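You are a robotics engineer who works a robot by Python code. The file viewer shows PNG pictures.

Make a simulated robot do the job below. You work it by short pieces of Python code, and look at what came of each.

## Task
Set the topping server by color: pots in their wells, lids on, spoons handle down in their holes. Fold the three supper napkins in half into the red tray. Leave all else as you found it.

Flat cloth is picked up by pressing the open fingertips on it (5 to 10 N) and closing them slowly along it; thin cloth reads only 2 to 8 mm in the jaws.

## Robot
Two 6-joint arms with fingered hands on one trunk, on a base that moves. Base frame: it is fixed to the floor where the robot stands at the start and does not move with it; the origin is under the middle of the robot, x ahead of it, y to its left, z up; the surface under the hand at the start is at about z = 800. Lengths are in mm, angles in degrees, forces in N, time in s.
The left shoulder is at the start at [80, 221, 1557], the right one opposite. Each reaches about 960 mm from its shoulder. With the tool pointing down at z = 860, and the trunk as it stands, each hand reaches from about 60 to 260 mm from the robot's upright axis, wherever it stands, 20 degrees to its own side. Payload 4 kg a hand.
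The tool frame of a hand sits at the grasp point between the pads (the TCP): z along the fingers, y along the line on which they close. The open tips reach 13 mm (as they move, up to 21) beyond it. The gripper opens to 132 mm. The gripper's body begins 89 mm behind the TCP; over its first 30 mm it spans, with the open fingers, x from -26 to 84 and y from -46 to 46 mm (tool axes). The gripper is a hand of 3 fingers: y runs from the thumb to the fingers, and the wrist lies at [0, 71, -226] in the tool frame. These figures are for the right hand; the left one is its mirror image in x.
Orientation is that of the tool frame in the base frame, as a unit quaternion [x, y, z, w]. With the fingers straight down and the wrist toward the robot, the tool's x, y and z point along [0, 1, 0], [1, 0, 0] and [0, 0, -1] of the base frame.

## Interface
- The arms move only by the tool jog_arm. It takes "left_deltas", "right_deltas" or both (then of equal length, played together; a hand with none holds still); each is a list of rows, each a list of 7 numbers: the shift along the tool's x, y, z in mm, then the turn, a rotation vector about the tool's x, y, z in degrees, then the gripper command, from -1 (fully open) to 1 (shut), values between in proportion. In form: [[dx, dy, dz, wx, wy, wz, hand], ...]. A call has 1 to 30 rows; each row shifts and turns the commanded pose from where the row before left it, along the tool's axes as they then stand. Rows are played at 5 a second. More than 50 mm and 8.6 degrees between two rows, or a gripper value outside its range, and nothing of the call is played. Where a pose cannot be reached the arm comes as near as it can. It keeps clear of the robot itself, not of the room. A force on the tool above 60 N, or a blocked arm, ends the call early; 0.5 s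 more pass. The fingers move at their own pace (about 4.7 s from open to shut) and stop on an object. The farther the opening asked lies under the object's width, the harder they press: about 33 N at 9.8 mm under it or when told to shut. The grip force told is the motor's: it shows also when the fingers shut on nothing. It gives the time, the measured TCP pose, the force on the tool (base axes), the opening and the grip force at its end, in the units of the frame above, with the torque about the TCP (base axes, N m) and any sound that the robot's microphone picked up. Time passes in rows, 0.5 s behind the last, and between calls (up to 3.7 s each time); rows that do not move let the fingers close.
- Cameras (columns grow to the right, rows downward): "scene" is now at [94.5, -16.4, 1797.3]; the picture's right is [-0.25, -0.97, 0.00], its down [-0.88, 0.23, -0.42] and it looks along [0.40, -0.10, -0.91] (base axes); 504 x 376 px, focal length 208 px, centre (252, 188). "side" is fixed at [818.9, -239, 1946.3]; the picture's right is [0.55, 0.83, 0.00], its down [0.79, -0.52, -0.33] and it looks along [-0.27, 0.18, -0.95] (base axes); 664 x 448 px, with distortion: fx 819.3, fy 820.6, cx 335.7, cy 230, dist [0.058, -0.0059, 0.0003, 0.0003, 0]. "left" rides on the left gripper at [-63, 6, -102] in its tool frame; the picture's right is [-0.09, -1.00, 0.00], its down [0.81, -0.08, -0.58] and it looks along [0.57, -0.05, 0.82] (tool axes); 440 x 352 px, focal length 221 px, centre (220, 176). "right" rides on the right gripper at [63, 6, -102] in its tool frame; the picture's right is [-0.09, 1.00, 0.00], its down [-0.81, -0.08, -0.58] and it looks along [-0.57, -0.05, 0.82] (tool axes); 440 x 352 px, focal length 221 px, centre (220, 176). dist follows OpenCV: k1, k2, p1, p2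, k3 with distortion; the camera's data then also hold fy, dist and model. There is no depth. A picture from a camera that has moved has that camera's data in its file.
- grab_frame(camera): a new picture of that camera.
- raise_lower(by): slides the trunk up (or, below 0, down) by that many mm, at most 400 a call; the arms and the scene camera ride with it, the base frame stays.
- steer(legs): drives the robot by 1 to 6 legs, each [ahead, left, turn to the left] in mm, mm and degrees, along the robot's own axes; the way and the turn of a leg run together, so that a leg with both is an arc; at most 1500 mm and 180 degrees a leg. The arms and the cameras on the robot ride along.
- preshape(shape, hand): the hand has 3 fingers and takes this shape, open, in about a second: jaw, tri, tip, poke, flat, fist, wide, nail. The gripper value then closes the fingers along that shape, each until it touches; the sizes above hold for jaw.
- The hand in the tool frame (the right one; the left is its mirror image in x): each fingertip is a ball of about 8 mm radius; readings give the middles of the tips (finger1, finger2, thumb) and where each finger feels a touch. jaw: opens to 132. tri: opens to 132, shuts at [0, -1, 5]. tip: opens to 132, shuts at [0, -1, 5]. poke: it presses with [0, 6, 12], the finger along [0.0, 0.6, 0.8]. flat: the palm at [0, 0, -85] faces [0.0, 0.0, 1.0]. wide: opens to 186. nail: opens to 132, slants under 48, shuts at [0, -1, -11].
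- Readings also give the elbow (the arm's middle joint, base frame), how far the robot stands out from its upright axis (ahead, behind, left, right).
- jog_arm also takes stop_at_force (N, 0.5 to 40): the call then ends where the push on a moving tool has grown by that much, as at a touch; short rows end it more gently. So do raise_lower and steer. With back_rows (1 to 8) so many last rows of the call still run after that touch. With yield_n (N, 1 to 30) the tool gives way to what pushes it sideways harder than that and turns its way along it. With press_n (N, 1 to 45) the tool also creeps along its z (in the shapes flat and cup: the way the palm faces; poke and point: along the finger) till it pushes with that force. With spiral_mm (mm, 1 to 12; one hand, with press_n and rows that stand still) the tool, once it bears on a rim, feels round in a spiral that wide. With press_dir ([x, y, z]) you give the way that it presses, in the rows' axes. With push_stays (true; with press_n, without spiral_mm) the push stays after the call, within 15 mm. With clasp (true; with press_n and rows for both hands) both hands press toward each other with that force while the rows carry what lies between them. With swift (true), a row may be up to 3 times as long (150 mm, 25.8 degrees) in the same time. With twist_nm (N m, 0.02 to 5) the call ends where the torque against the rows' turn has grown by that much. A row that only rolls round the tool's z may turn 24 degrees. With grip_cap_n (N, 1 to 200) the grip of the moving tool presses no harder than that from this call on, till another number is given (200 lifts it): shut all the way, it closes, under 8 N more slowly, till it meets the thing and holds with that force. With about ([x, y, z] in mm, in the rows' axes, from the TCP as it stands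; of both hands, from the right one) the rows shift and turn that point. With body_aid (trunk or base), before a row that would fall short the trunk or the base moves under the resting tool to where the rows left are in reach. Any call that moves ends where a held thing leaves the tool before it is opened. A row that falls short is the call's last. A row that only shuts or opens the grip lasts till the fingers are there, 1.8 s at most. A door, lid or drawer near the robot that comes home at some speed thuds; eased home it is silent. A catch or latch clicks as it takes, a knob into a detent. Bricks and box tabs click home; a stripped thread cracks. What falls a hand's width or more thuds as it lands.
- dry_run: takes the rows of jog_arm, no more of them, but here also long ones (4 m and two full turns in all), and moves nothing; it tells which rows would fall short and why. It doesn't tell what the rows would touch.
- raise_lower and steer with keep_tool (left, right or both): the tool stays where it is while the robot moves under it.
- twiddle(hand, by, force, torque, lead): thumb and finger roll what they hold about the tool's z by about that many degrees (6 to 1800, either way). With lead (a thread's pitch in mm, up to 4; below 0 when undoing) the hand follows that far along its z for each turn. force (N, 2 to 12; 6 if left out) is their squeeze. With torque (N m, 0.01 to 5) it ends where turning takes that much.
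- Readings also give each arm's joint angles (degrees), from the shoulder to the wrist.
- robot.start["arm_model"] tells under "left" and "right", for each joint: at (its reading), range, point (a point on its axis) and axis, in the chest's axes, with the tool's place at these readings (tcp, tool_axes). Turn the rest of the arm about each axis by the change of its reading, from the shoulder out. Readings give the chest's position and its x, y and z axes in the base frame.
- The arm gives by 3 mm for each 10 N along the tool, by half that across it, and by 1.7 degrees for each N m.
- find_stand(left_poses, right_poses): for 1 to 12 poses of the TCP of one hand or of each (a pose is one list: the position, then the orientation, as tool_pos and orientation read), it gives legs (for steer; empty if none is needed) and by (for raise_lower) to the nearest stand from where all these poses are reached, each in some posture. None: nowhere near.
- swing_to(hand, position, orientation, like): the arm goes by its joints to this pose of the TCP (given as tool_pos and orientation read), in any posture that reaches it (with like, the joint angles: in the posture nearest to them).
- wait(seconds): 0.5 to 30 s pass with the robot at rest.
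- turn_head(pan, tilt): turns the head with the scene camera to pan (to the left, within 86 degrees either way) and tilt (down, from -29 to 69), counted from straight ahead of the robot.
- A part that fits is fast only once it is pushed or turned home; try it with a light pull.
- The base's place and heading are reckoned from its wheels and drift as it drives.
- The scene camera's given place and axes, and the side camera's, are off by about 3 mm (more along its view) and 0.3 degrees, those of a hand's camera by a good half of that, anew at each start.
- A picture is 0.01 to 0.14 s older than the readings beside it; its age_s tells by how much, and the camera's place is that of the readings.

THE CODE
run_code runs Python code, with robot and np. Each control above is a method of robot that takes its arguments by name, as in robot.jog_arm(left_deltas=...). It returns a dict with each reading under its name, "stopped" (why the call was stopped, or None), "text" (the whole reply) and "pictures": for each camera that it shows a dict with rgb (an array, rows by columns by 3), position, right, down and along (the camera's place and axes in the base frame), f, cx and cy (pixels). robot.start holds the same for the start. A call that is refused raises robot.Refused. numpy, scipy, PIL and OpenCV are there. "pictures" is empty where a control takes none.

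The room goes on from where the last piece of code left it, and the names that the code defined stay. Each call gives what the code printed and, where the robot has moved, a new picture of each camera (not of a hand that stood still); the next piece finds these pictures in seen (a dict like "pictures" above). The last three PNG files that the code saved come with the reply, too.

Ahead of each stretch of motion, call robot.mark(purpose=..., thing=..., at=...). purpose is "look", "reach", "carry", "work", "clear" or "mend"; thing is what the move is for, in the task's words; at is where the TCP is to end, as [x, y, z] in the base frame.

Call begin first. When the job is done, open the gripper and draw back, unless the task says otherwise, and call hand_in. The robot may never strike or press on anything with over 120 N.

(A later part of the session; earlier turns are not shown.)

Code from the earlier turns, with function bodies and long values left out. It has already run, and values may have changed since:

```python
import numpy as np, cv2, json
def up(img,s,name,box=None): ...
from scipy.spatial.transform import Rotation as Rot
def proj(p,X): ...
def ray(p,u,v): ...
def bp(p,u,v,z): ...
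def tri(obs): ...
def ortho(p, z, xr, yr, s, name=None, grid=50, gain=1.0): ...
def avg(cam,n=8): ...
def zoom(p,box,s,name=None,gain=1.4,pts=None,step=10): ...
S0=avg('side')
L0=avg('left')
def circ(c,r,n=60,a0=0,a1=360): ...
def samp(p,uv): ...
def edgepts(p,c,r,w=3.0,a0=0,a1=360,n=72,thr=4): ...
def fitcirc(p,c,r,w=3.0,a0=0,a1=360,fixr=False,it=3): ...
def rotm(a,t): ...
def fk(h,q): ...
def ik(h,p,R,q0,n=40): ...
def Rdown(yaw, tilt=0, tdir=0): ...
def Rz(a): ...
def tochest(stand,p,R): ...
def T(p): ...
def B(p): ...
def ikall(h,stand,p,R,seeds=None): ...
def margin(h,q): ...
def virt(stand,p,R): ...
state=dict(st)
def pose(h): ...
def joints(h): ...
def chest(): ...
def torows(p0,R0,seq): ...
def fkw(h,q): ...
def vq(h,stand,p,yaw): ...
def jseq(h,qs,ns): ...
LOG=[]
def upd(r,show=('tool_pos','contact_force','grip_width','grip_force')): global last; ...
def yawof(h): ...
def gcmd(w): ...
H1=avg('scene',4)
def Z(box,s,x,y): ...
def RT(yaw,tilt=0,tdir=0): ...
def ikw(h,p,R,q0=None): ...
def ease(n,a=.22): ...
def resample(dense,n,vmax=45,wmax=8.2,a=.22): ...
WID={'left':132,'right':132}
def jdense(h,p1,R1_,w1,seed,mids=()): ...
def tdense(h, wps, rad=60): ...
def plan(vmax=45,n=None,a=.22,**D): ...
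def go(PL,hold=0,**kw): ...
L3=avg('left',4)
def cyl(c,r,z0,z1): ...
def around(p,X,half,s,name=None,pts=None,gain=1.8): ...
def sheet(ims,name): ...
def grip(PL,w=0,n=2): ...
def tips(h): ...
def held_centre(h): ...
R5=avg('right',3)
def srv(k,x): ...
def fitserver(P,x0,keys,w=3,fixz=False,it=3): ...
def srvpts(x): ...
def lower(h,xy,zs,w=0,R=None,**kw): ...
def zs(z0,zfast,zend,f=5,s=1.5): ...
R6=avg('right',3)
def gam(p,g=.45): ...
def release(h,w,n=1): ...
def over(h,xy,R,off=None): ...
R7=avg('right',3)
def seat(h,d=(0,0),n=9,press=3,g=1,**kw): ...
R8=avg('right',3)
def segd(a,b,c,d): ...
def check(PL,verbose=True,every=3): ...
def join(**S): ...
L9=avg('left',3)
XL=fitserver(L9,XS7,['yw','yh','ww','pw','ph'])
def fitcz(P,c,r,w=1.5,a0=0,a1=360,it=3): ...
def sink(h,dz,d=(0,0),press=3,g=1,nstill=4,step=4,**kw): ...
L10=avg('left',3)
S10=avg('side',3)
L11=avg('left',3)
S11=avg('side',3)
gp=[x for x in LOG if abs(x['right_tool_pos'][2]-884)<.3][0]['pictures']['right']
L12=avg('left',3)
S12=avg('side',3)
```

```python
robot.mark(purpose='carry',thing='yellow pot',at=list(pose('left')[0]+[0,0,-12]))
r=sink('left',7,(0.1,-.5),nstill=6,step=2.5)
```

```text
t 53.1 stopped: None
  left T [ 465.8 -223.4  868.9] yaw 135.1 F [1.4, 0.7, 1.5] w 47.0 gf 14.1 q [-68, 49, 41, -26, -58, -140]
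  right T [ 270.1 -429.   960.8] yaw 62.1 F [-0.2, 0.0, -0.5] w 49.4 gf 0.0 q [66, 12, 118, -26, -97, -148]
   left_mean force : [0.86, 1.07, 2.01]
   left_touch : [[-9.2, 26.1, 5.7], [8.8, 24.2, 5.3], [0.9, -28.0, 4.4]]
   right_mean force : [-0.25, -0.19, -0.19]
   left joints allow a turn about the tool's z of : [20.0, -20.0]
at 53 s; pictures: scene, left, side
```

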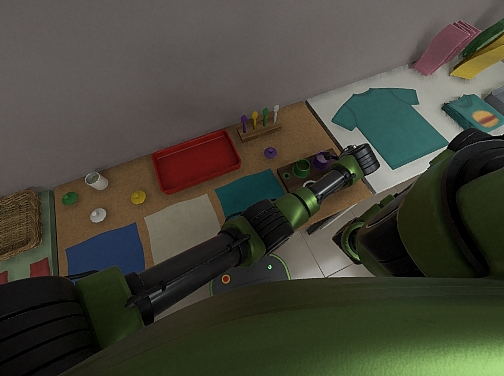

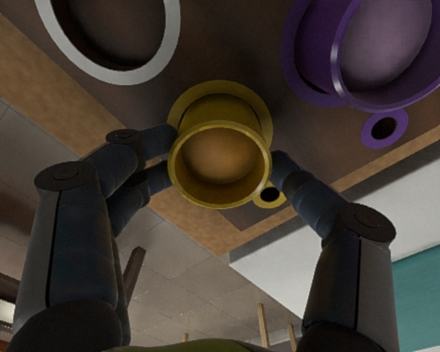

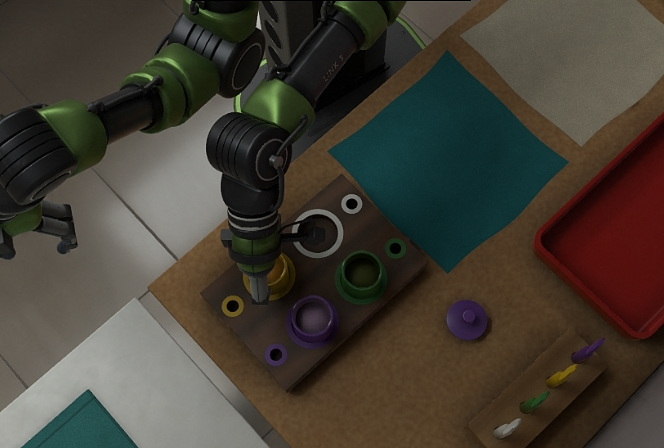

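```python
L13=avg('left',3);H13=avg('scene',6)
w3=fitcz(L3,[729,787,862],26.7,w=3,it=1);print(w3)
w3=fitcirc(L3,[729,787,862],26.7,w=3,fixr=True);print(w3)
y3=fitcz(L3,[753,649.5,862],26.7,w=1.5);print(y3)
yl=fitcirc(L3,[630,640,806],29,w=5,fixr=True);print(yl)
zoom(L3,(80,0,440,140),4.2,'a.png',1.5,pts=cyl(w3[0],26.7,805,862)+[circ(yl[0],29)],step=20)
ortho(H13,808,(500,850),(550,1000),3,'b.png',gain=1.4);
ortho(H1,808,(500,850),(550,1000),3,'c.png',gain=1.4);
```

```text
(array([ 672.21874926,  693.20502296, 1067.50000002]), np.int64(12), 12)
(array([731.08015726, 784.36967684, 862.        ]), 26.7, np.float64(0.2756459547472474), 19)
(array([752.80746655, 649.40022255, 864.73075011]), np.int64(57), 90)
(array([629.88202192, 631.96686146, 806.        ]), 29, np.float64(0.2086905039914555), 16)
at 53 s; pictures: a.png, b.png, c.png
```

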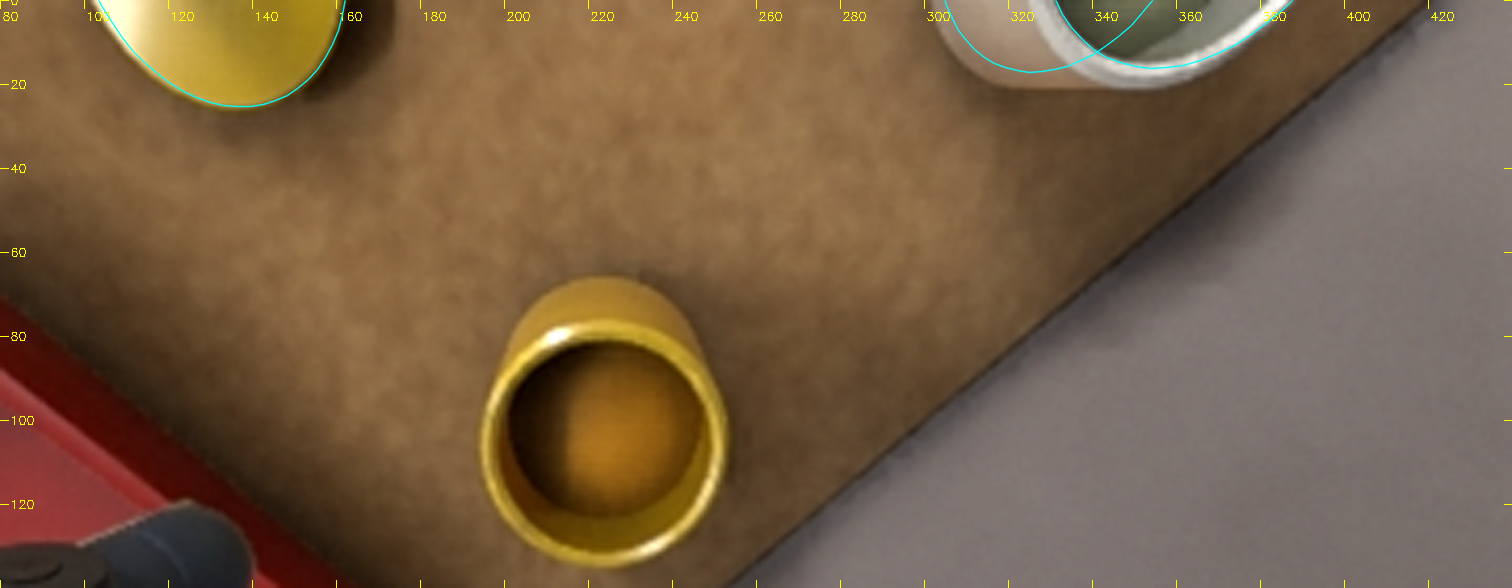

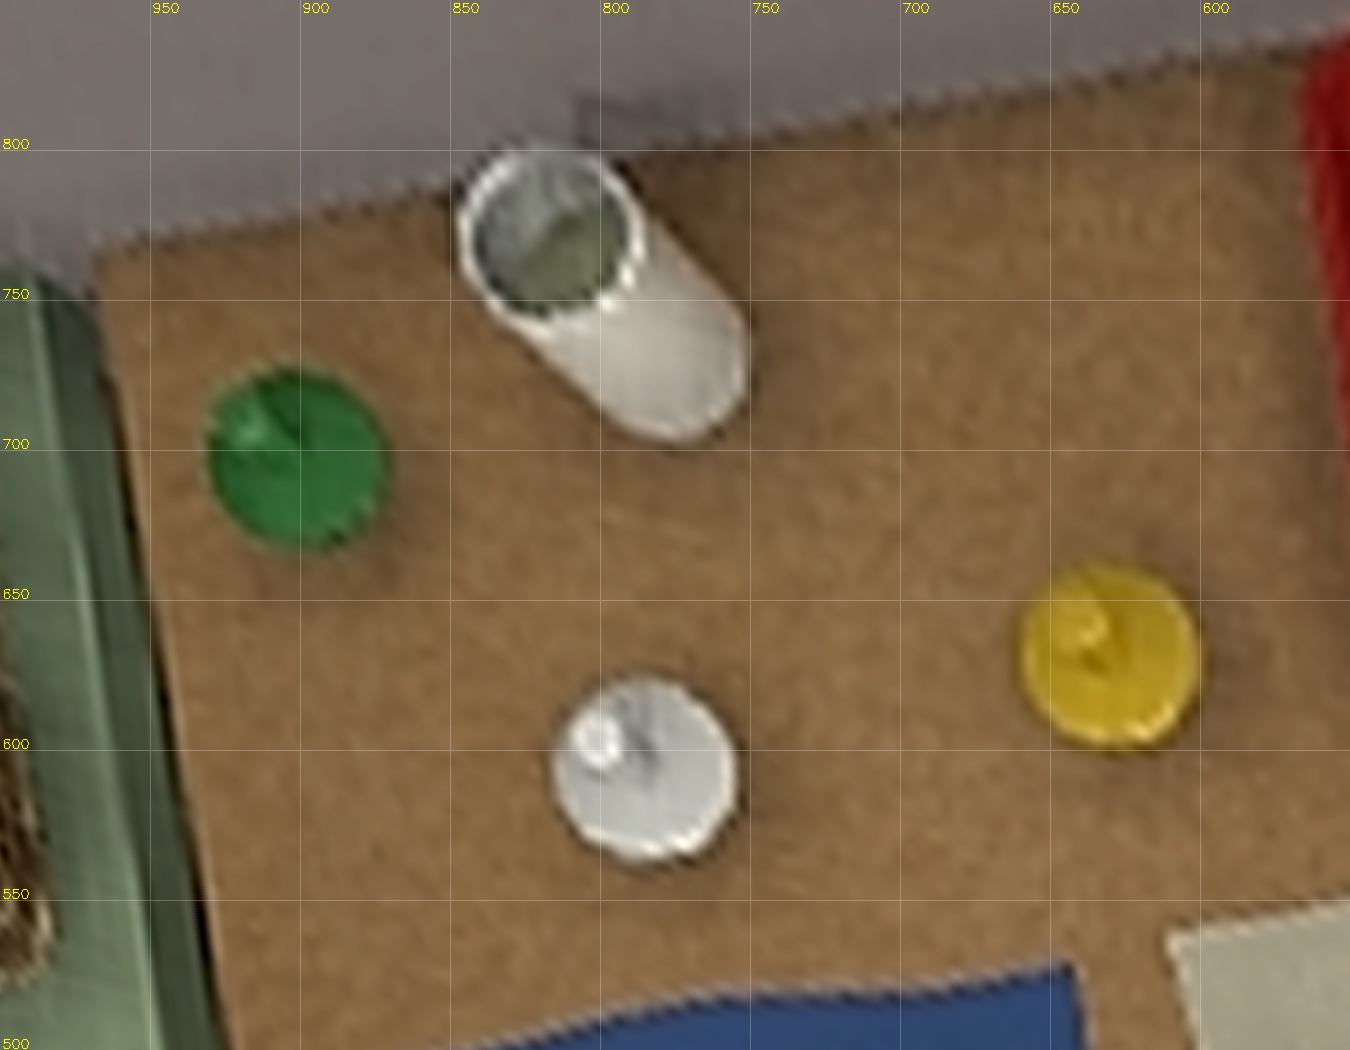

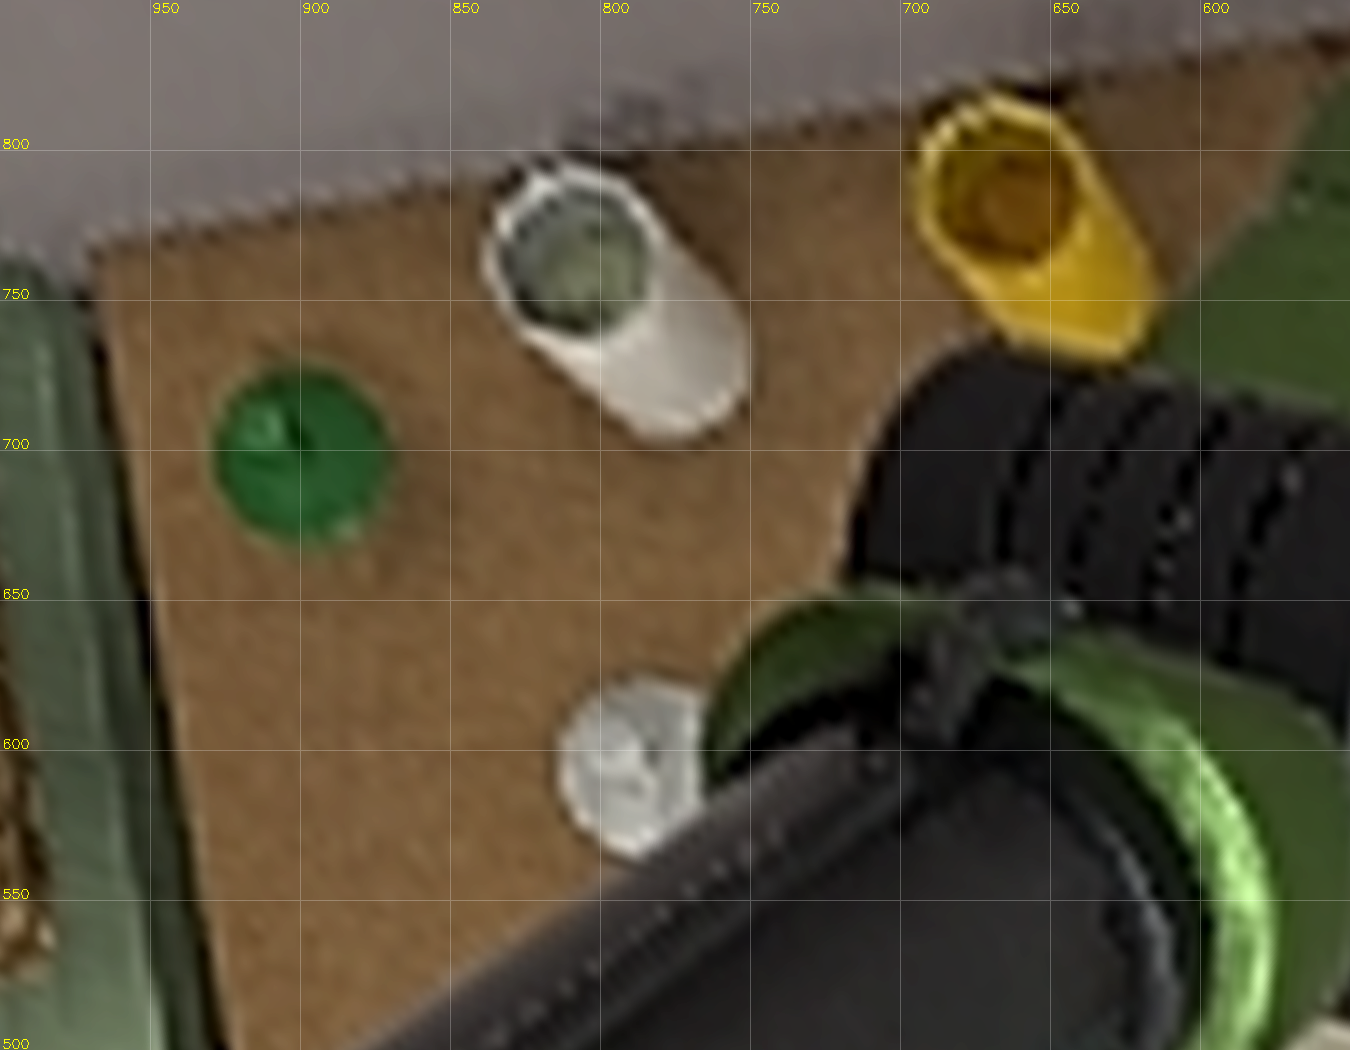

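```python
p,R=pose('left')
robot.mark(purpose='clear',thing='yellow pot',at=[p[0],p[1],940])
r=go({'left':release('left',70,2)})
p,R=pose('left')
robot.mark(purpose='reach',thing='white pot',at=[731.5,781.5,857])
PL=plan(vmax=47,a=.16,left=tdense('left',[([p[0],p[1],945],RT(135),72),(B([700,180,950]),RT(-175),78),([725,770,950],RT(-130),80),([731.5,781.5,925],RT(-130),80)],rad=45))
check(PL,False);r=go(PL)
L14=avg('left',3)
w=fitcz(L14,[731.5,781.5,862],26.7,w=3);print(w);w=fitcirc(L14,[w[0][0],w[0][1],862],26.7,w=1.5);print(w)
zoom(L14,(0,0,440,200),3.5,'a.png',1.4,pts=cyl(w[0],26.7,803,862)+[circ([592.5,787.5,806],29),circ([695.5,903,806],29)],step=20);
```

```text
t 54.9 stopped: None
  left T [ 465.5 -223.5  869. ] yaw 135.1 F [0.6, -0.2, -0.6] w 70.3 gf 0.0 q [-68, 49, 41, -26, -58, -140]
  right T [ 270.1 -429.   960.8] yaw 62.1 F [-0.2, -0.4, 0.2] w 49.4 gf 0.0 q [66, 12, 118, -26, -97, -148]
   left_mean force : [0.58, 0.07, -0.79]
   right_mean force : [-0.25, -0.22, -0.18]
   left joints allow a turn about the tool's z of : [20.0, -20.0]
left rows 26 max 47.2 5.1 margin 21.4
arm-arm axis distance 157
every row is in reach
t 61.3 stopped: None
  left T [852.  650.  919.9] yaw -130.1 F [1.2, 0.4, -1.1] w 79.8 gf 0.2 q [24, 30, 84, -22, -80, -147]
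  right T [ 270.2 -428.2  961.3] yaw 62.1 F [-0.3, 0.2, 0.2] w 49.4 gf 0.1 q [66, 12, 118, -26, -97, -149]
   left joints allow a turn about the tool's z of : [20.0, -70.0]
(array([734.8491724 , 781.35234554, 854.74248509]), np.int64(49), 90)
(array([732.70365025, 782.75644116, 862.        ]), np.float64(25.701009539568652), np.float64(0.22004357989812462), 72)
at 61 s; pictures: scene, left, side, a.png
```

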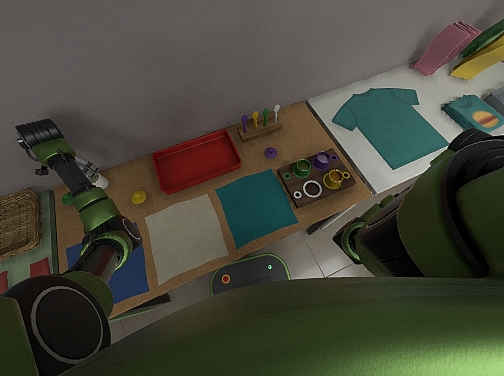

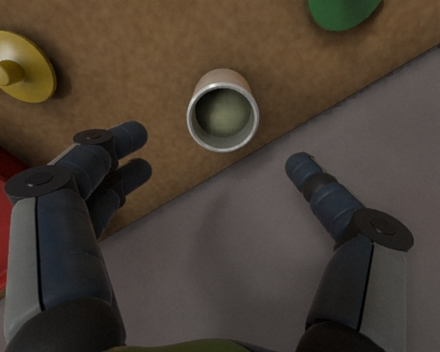

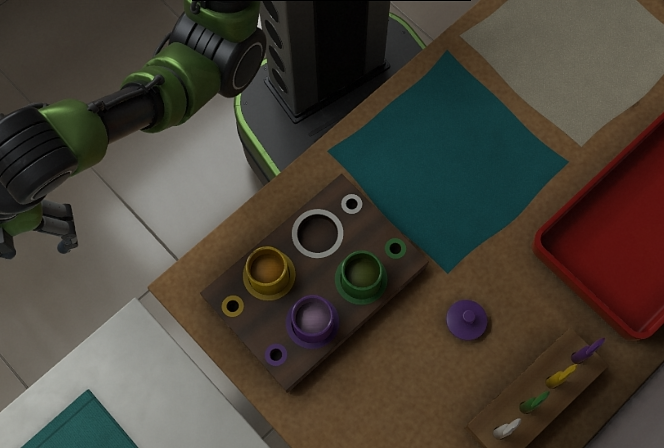

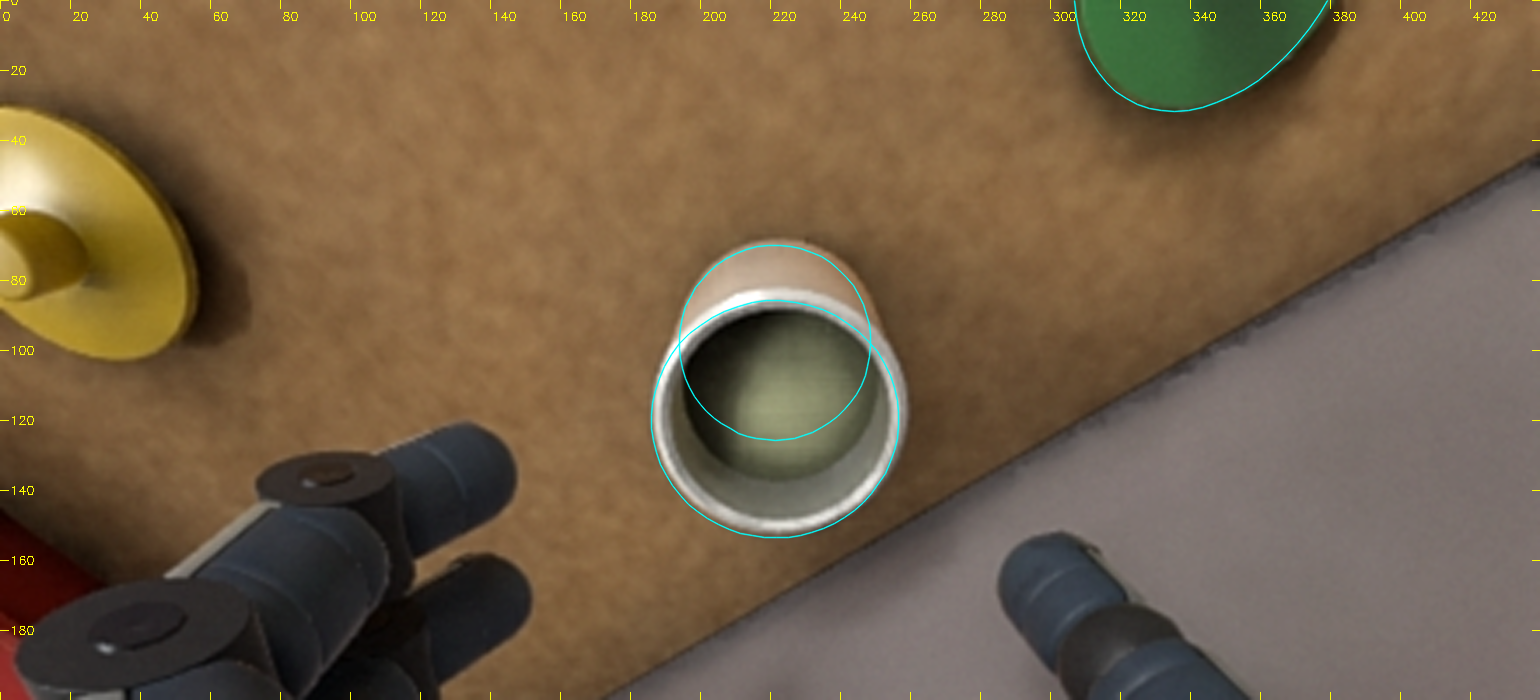

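```python
p,R=pose('left');print(p,R.T@(L14['position']-p))
rr=robot.grab_frame(camera='left');print([k for k in rr.keys()])
r=upd(robot.wait(seconds=.5));print(state['chest position'],state['chest axes'])
L14=avg('left',3);p,R=pose('left');print(p,R.T@(L14['position']-p))
w=fitcirc(L14,bp(L14,222.5,117.8,863),26.9,w=1.2);print(w)
around(L14,w[0],50,7,'a.png',pts=cyl(w[0],w[1],803,863),gain=1.3);
```

```text
[733.  781.7 919.9] [ -63.93166898    5.86379174 -102.49920804]
['stopped', 'text', 'taken', 'pictures']
t 61.8 stopped: None
  left T [851.9 649.8 919.9] yaw -130.1 F [1.3, 0.6, -1.1] w 79.8 gf 0.1 q [24, 30, 84, -22, -80, -147]
  right T [ 270.2 -428.2  961.3] yaw 62.1 F [-0.5, 0.2, -0.4] w 49.4 gf 0.0 q [66, 12, 118, -26, -97, -149]
   left_mean force : [1.16, 0.43, -0.82]
   right_mean force : [-0.28, 0.0, -0.19]
[117.5, 277.9, 1354.4] [[1.0, -0.0013, -0.0021], [0.0013, 1.0, 0.0003], [0.0021, -0.0003, 1.0]]
[733.  781.5 919.9] [ -64.21528425    5.96847719 -102.37272366]
(array([730.8436933 , 784.75625329, 863.        ]), np.float64(26.800536281402863), np.float64(0.20873138700623173), 72)
at 62 s; pictures: scene, side, a.png
```

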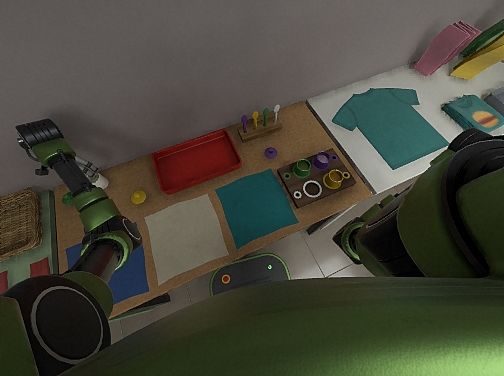

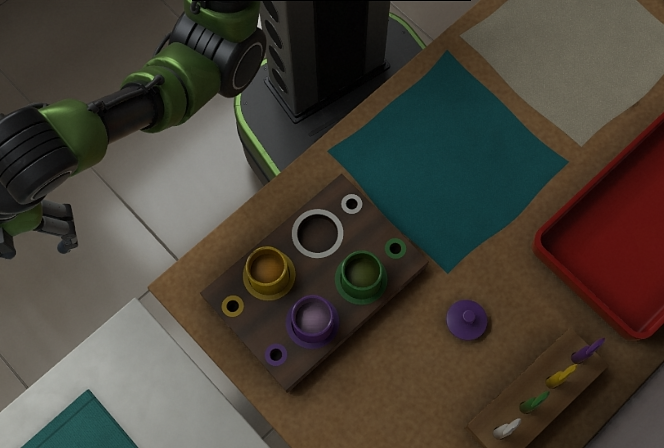

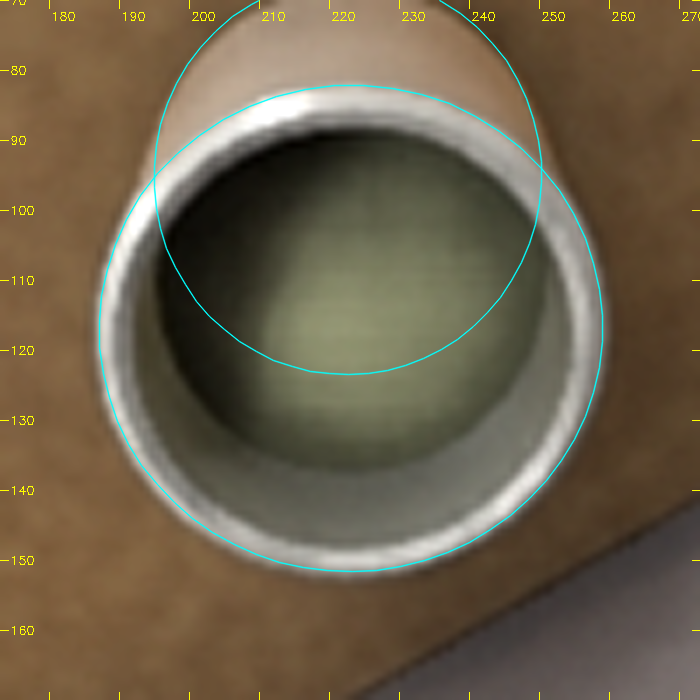

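```python
PL=plan(vmax=20,left=tdense('left',[([730.8,786.3,895],RT(-130),78),([730.8,786.3,856.5],RT(-130),76)],rad=15))
r=go(grip(PL,0,3),grip_cap_n=16)
print(state['left_fingertips'],held_centre('left'))
L15=avg('left',3);zW=pose('left')[0][2]
```

```text
t 65.2 stopped: None
  left T [850.5 655.2 856.2] yaw -130.0 F [0.6, 0.4, -0.8] w 48.7 gf 16.0 q [25, 27, 76, -23, -71, -144]
  right T [ 270.2 -428.2  961.4] yaw 62.1 F [-0.2, 0.0, -0.4] w 49.4 gf 0.0 q [66, 12, 118, -26, -97, -149]
   left_mean force : [0.58, 0.68, -0.73]
   left_touch : [[-9.7, 26.0, 4.8], [10.5, 27.2, 4.7], [1.3, -26.6, 3.0]]
   right_mean force : [-0.31, 0.06, -0.23]
   left joints allow a turn about the tool's z of : [20.0, -110.0]
[[-12.1, 31.2, 5.0], [11.6, 32.7, 5.0], [0.9, -32.1, 3.3]] (array([1.70567246, 1.05037507]), np.float64(33.16016398487881))
at 65 s; pictures: scene, left, side
```

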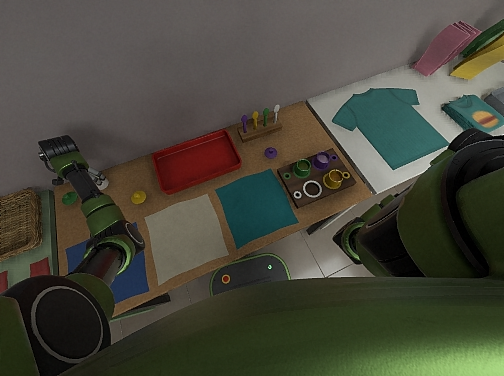

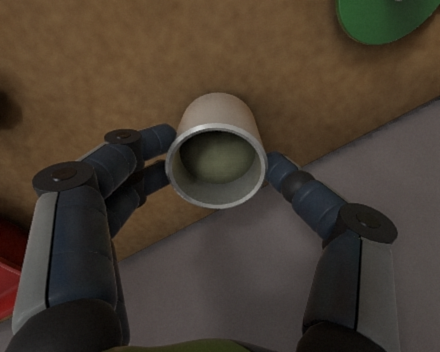

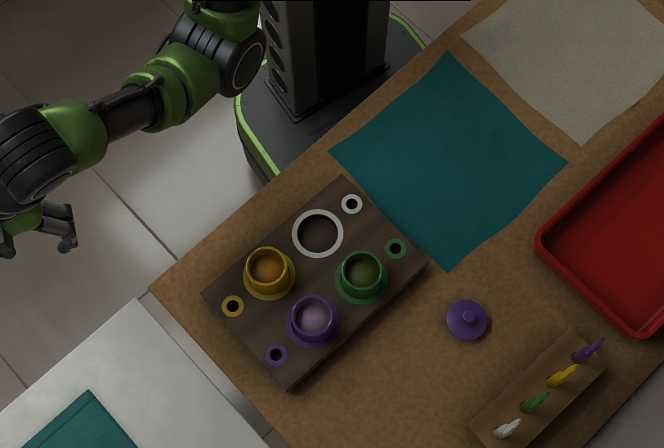

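```python
tg=over('left',[483.9,-51.3],RT(135));p,R=pose('left');WID['left']=0
robot.mark(purpose='carry',thing='white pot',at=[tg[0],tg[1],870])
PL=plan(vmax=45,a=.18,left=tdense('left',[([p[0],p[1],948],RT(-130),0),(B([690,210,955]),RT(180),0),(np.r_[tg,952]+B([6,14,0]),RT(135),0),([tg[0],tg[1],897],RT(135),0)],rad=45))
check(PL,False);r=go(PL)
L16=avg('left',3);XL3=fitserver(L16,XL,['ww','wh','gw','gh'])
p,R=pose('left');c,_=held_centre('left');X=p+R@np.r_[c,0];print('pot',X,c)
def footfit(P,p,R,zg,c):
    # visible near edge of the foot, on the plane 7 mm over the pot's bottom
    X=p+R@np.r_[c,zg-800-7];a=np.degrees(np.arctan2(*(P['position']-X)[1::-1]))
    return fitcirc(P,X,26.8,w=2.5,a0=a-70,a1=a+70,fixr=True)[0]
st9=[x for x in LOG if abs(x['left_tool_pos'][2]-893.9)<.2][0];p9=np.array(st9['left_tool_pos']);R9=Rot.from_quat(st9['left_orientation']).as_matrix()
f9=footfit(L9,p9,R9,855.4,[1.5,1.5]);print('yellow ref',R9.T@(srv('yw',XL)-f9),R9.T@(f9-p9))
f=footfit(L16,p,R,zW,c+[2.5,1.5]);print('white',R.T@(srv('ww',XL3)-f),R.T@(f-p))
sheet([zoom(gam(L9,.6),(155,60,285,220),5.5,None,1.3,pts=[circ(f9,26.8)]),zoom(L16,(155,60,285,220),5.5,None,1.3,pts=[circ(f,26.8),circ(srv('ww',XL3),29.2)])],'a.png')
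```

```text
left rows 27 max 44.4 5.1 margin 17.8
arm-arm axis distance 188
every row is in reach
t 72.0 stopped: None
  left T [ 471.2 -130.3  895.3] yaw 135.2 F [0.3, -0.3, -1.9] w 48.6 gf 15.7 q [-65, 30, 79, -20, -73, -150]
  right T [ 270.1 -429.   960.8] yaw 62.1 F [-0.4, -0.2, -0.1] w 49.4 gf 0.0 q [66, 12, 118, -26, -97, -148]
   left_touch : [[-10.2, 26.0, 5.3], [9.6, 26.8, 4.4], [1.4, -26.5, 3.3]]
   left joints allow a turn about the tool's z of : [20.0, -100.0]
server [ -8.17  -3.35   0.06 829.12] n 186 inl 138 {'gh': [560.4, 26.1], 'wh': [469.7, 11.9], 'ph': [595.1, -197.0], 'yh': [504.4, -211.0], 'gw': [570.6, -40.1], 'ww': [480.0, -54.2], 'pw': [584.7, -130.8], 'yw': [494.1, -145.0]}
pot [484.35668102 -51.48406983 895.29600339] [1.70567246 1.05037507]
yellow ref [ 2.8473159   0.43676691 16.77005919] [ 1.09340283  0.79336007 48.39960232]
white [ 4.10887661  0.8460308  16.96304988] [ 2.45947782  2.23581671 49.20339264]
at 72 s; pictures: scene, left, side, a.png
```

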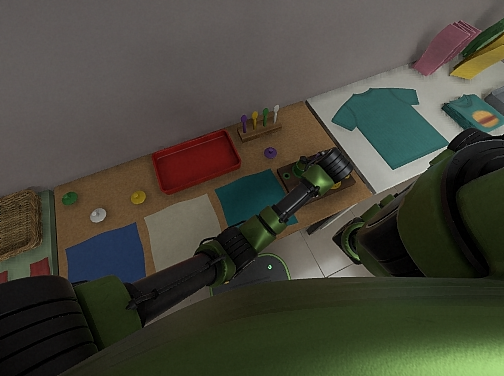

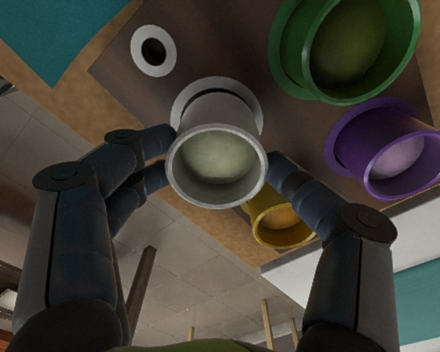

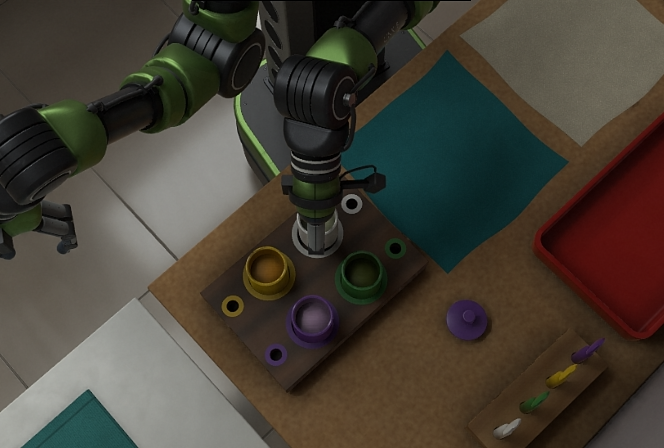

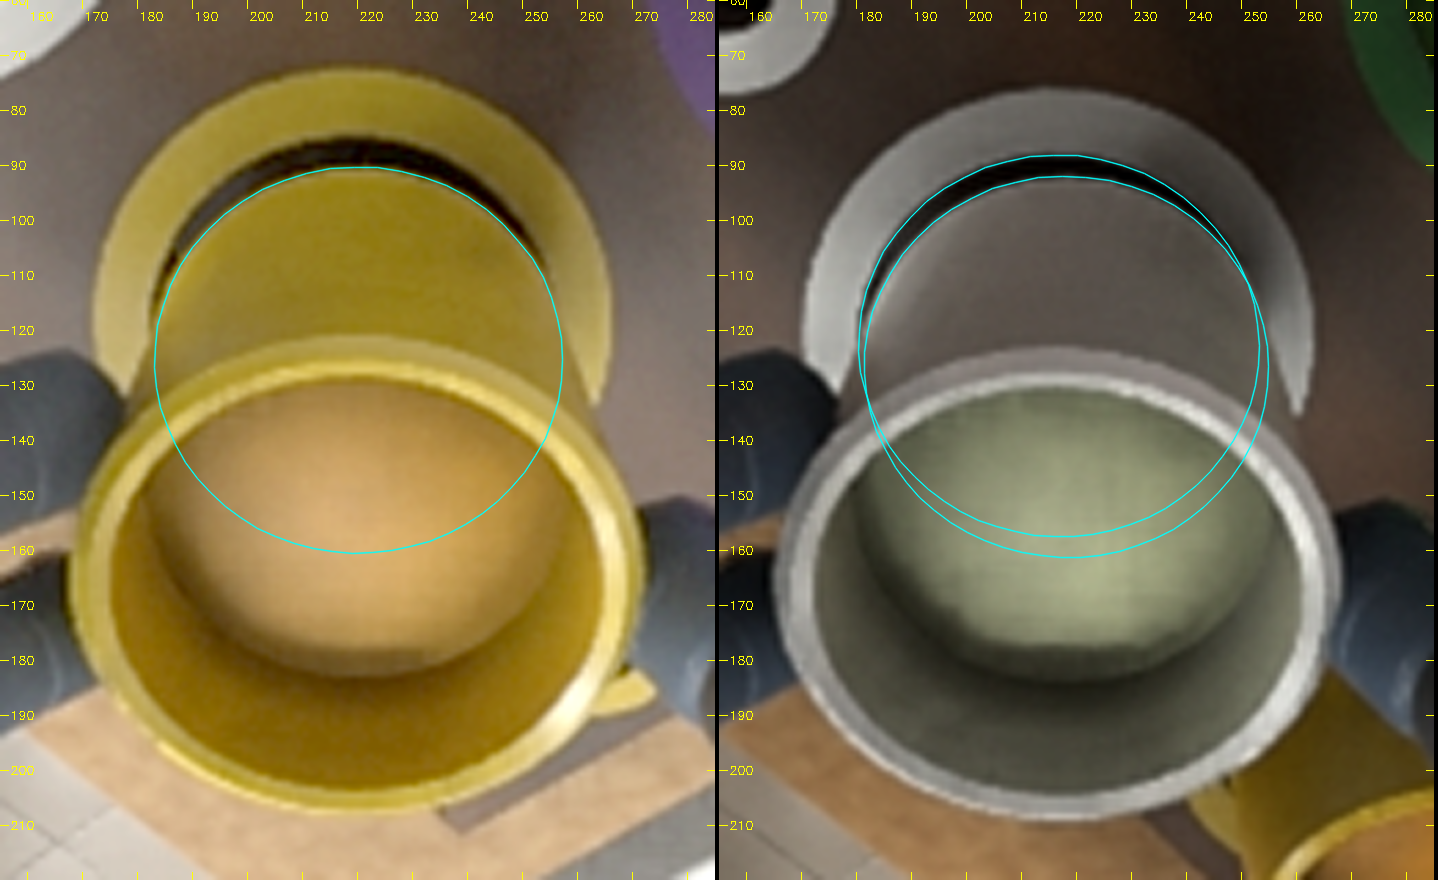

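```python
r=sink('left',16,(1.2,.9),nstill=6,step=3.5)
```

```text
t 74.5 stopped: None
  left T [ 470.3 -130.8  870. ] yaw 135.2 F [-0.5, 0.5, 1.3] w 47.7 gf 16.3 q [-66, 29, 75, -20, -70, -149]
  right T [ 270.  -428.9  960.8] yaw 62.1 F [-0.3, -0.2, -0.3] w 49.4 gf 0.0 q [66, 12, 118, -26, -97, -148]
   left_mean force : [-0.14, 0.77, 1.7]
   left_touch : [[-9.6, 26.3, 4.9], [9.6, 27.3, 5.3], [1.0, -25.9, 3.7]]
   right_mean force : [-0.32, 0.0, -0.25]
   left joints allow a turn about the tool's z of : [20.0, -100.0]
at 75 s; pictures: scene, left, side
```

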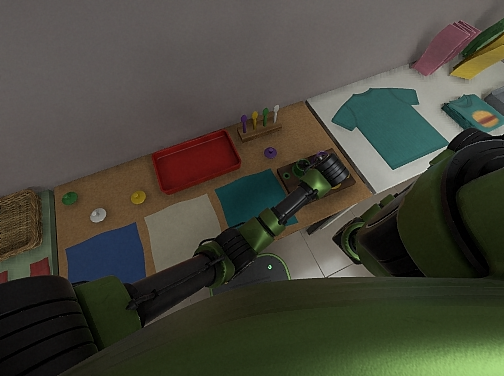

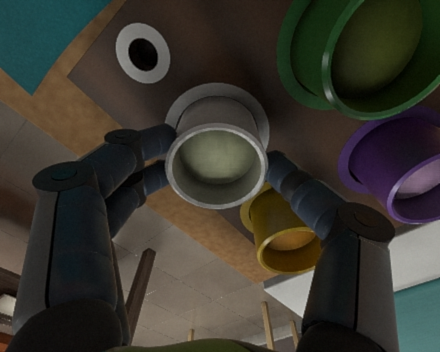

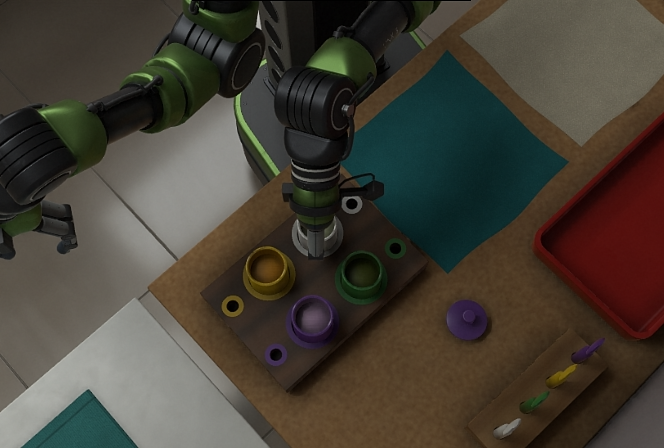

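```python
p,R=pose('left')
robot.mark(purpose='clear',thing='white pot',at=[p[0],p[1],940])
r=go({'left':release('left',68,2)})
L17=avg('left',3)
PLc=np.array([701.,57.])
ims=[]
for P in(R5,R7,R8): ims.append(around(gam(P,.6),np.r_[PLc,812],32,8,gain=1.2))
sheet(ims,'a.png')
print([proj(P,np.r_[PLc,812]) for P in(R5,R7,R8)])
sheet([zoom(gam(L14,.7),(0,20,70,110),9,gain=1.2),zoom(gam(L0,.7),(0,0,90,90),9,gain=1.2)],'b.png')
```

```text
t 75.9 stopped: None
  left T [ 470.2 -130.4  867.9] yaw 135.2 F [1.2, 0.2, -0.9] w 67.3 gf 0.0 q [-66, 29, 75, -20, -70, -149]
  right T [ 270.1 -429.   960.8] yaw 62.1 F [-0.4, 0.1, -0.1] w 49.4 gf 0.1 q [66, 12, 118, -26, -97, -148]
   left_mean force : [0.83, 0.31, 0.19]
   right_mean force : [-0.33, -0.01, -0.26]
   left joints allow a turn about the tool's z of : [20.0, -100.0]
[array([273.68788783, 255.88494129]), array([214.78783285, 234.51280447]), array([214.19114256, 252.3342136 ])]
at 76 s; pictures: scene, left, side, a.png, b.png
```

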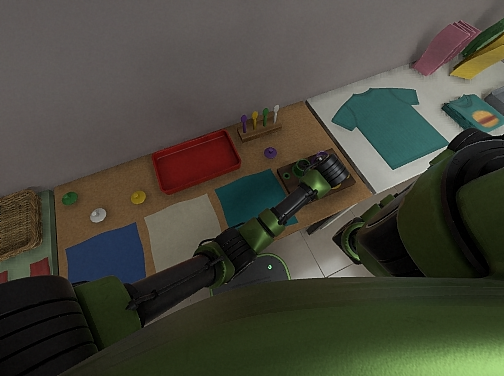

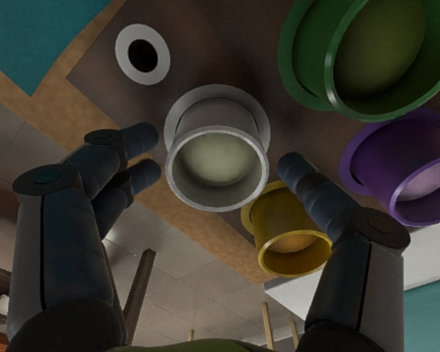

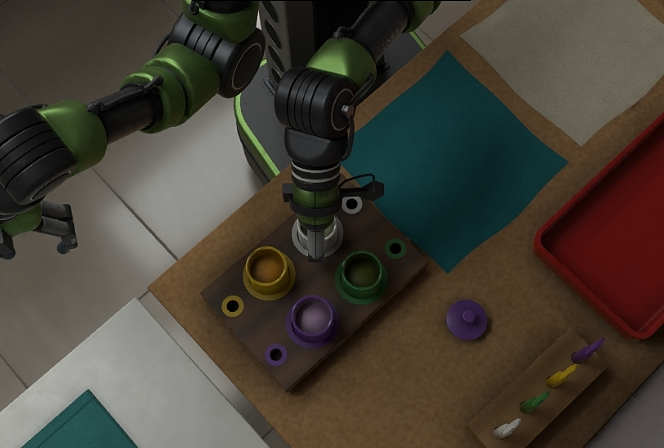

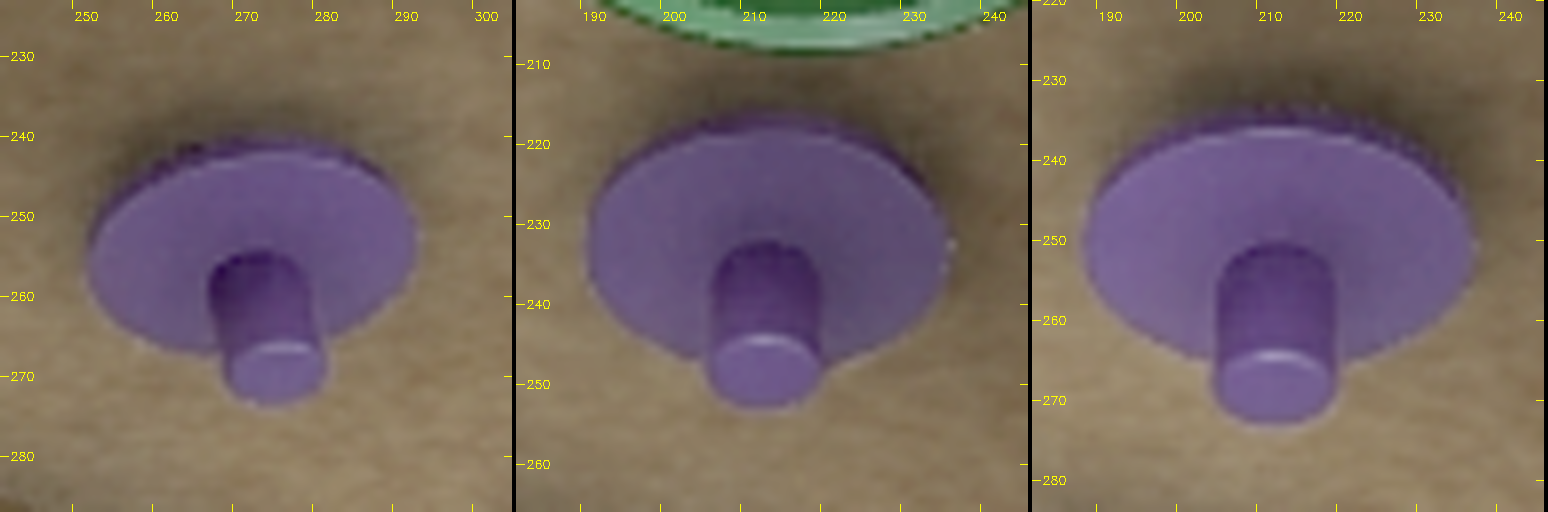

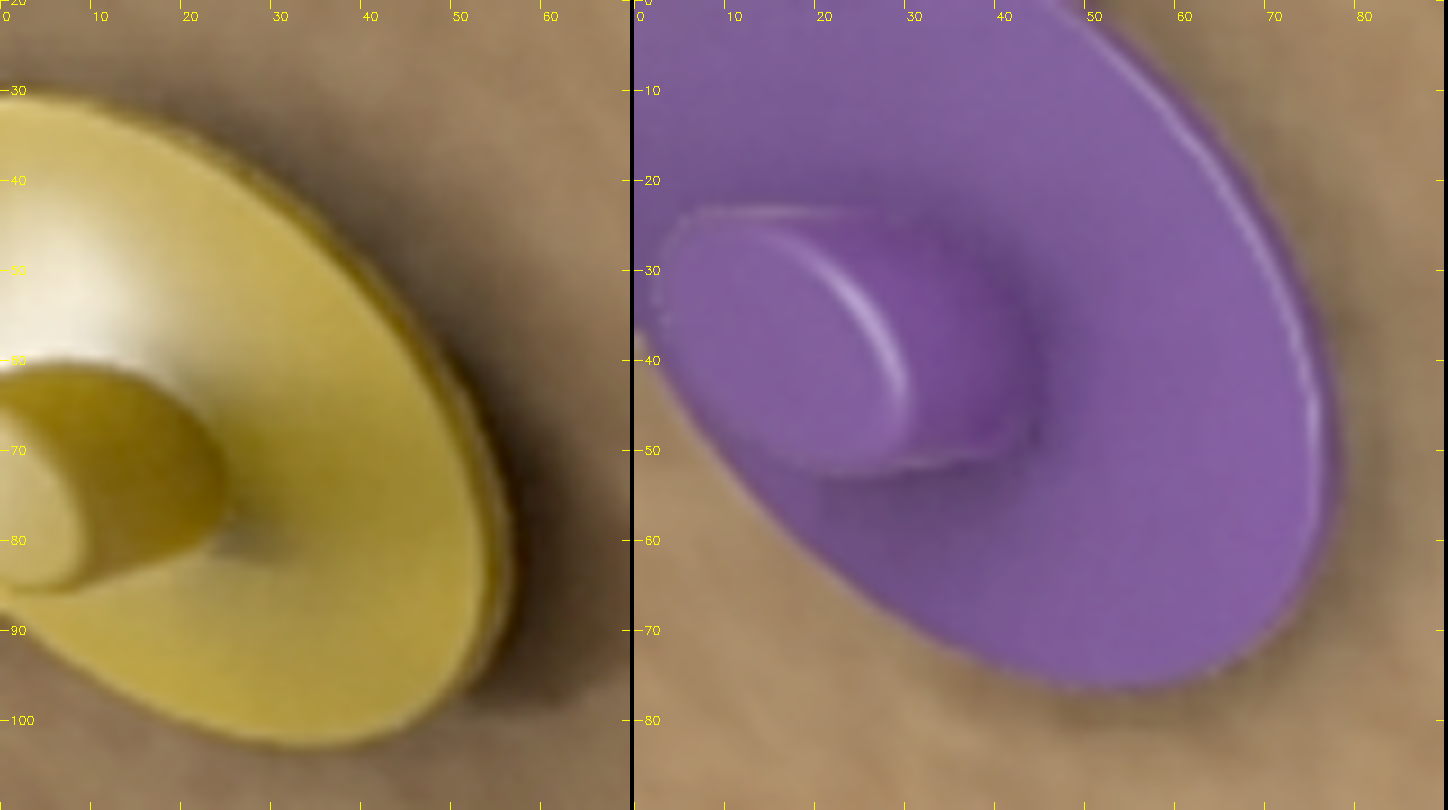

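```python
print('knob',tri([(R5,275.4,269.6),(R7,213.0,248.4),(R8,212.25,268.5)]))
print('disc',tri([(R5,272.5,254.7),(R7,213.5,233.3),(R8,212.9,251.7)]))
Sc=dict(S0);Sc['position']=S0['position']+[-4.55,-1.25,-1.1]
print('knob+side',tri([(R5,275.4,269.6),(R7,213.0,248.4),(R8,212.25,268.5),(Sc,370+594/6,285+186/6)]))
for z in(806,809,812):
    print(z,fitcirc(Sc,[701,58,z],28.7,w=2)[:2],fitcirc(R8,[701,58,z],28.7,w=2,a0=-60,a1=160)[:2])
print('knob base near edge',[ (z,np.round(proj(R8,np.r_[701-8*.7,58-8*.7,z]),1)) for z in(806,809,812,815)])
for nm,P,c in(('ylid',L14,[629.9,632,807]),('glid',L14,[695.5,903,807]),('glid',L15,[695.5,903,807]),('ylid',L3,[629.9,632,807])):
    print(nm,fitcirc(P,c,28.8,w=3,fixr=True))
```

```text
knob (array([702.20326617,  55.66356399, 832.73064681]), [array([ 0., -0.]), array([0., 0.]), array([0., 0.])])
disc (array([701.10505394,  55.05224632, 811.30158247]), [array([0.1, 0.2]), array([0. , 0.2]), array([-0.1, -0.5])])
knob+side (array([701.50869185,  55.37161665, 833.2888326 ]), [array([0.3, 0. ]), array([0.2, 0. ]), array([0.2, 0.1]), array([-0.2,  0.5])])
806 (array([700.91355899,  57.70610465, 806.        ]), np.float64(28.754898412619024)) (array([704.93049671,  61.90275109, 806.        ]), np.float64(27.185951831041937))
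809 (array([701.21227953,  56.92135534, 809.        ]), np.float64(28.67876671704672)) (array([704.54749723,  57.64513767, 809.        ]), np.float64(29.364428961460373))
812 (array([701.51308619,  56.13642459, 812.        ]), np.float64(28.60066161862395)) (array([701.46985005,  55.32142653, 812.        ]), np.float64(28.832283901504933))
knob base near edge [(806, array([214.1, 244.2])), (809, array([214.1, 246.3])), (812, array([214.1, 248.5])), (815, array([214. , 250.7]))]
ylid (array([630.86113417, 630.19523567, 807.        ]), 28.8, np.float64(0.26061892785213914), 47)
glid (array([695.70215687, 903.85201288, 807.        ]), 28.8, np.float64(0.14606324933392756), 29)
glid (array([695.96334004, 904.12300919, 807.        ]), 28.8, np.float64(0.18229579239297777), 28)
ylid (array([630.14175055, 631.21246388, 807.        ]), 28.8, np.float64(0.16665538632795673), 29)
at 76 s; pictures: none, as the robot has not moved
```

```python
BL=np.array([2.5,1.4,2.4])  # left camera: apparent minus true, tool axes
def fixL(P):
    # camera with its mount error taken out
    q=dict(P);Rc=np.stack([P['right'],P['down'],P['along']],1)
    Ct=np.stack([[-0.0934,-0.9957,-0.001],[0.8147,-0.0758,-0.5749],[0.5723,-0.0545,0.8182]],1)
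    Rt=Rc@np.linalg.inv(Ct);q['position']=P['position']-Rt@BL;return q
YL=fitcirc(fixL(L14),[629,632,810.5],28.7,w=3,fixr=True)[0];GL=fitcirc(fixL(L15),[694,904,810.5],28.7,w=3,fixr=True)[0];print(YL,GL)
p,R=pose('left')
robot.mark(purpose='reach',thing='yellow lid',at=[YL[0],YL[1],829])
PL=plan(vmax=47,a=.16,left=tdense('left',[([p[0],p[1],935],RT(135),68),(B([620,180,930]),RT(180),50),([YL[0]-5,YL[1]-25,915],RT(-140),44),([YL[0],YL[1],868],RT(-140),44)],rad=45))
check(PL,False);r=go(PL)
L18=fixL(avg('left',3))
f=fitcz(L18,np.r_[YL[:2],811],28.7,w=2);print(f);f2=fitcirc(L18,np.r_[YL[:2],811],28.7,w=2);k=fitcirc(L18,np.r_[f2[0][:2],833],8,w=2);print(f2,k)
around(L18,f2[0],60,7,'a.png',pts=[circ(f2[0],f2[1]),circ(k[0],k[1])],gain=1.3);
```

```text
[629.59506945 633.58997554 810.5       ] [694.24170758 906.008662   810.5       ]
left rows 20 max 46.2 6.0 margin 20.5
arm-arm axis distance 188
every row is in reach
t 80.4 stopped: None
  left T [726.4 521.3 869.4] yaw -140.2 F [0.3, -0.2, -0.3] w 44.7 gf 0.0 q [12, 5, 110, -23, -82, -146]
  right T [ 270.2 -428.7  961. ] yaw 62.1 F [-0.2, -0.1, -0.3] w 49.4 gf 0.0 q [66, 12, 118, -26, -97, -148]
   left joints allow a turn about the tool's z of : [20.0, -60.0]
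(array([628.77438359, 635.35356578, 813.35801233]), np.int64(82), 90)
(array([629.51662401, 634.76882666, 811.        ]), np.float64(29.132837090455777), np.float64(0.10268802054518744), 72) (array([629.92848097, 634.92646786, 833.        ]), np.float64(7.930755416426556), np.float64(0.4335752937908195), 71)
at 80 s; pictures: scene, left, side, a.png
```

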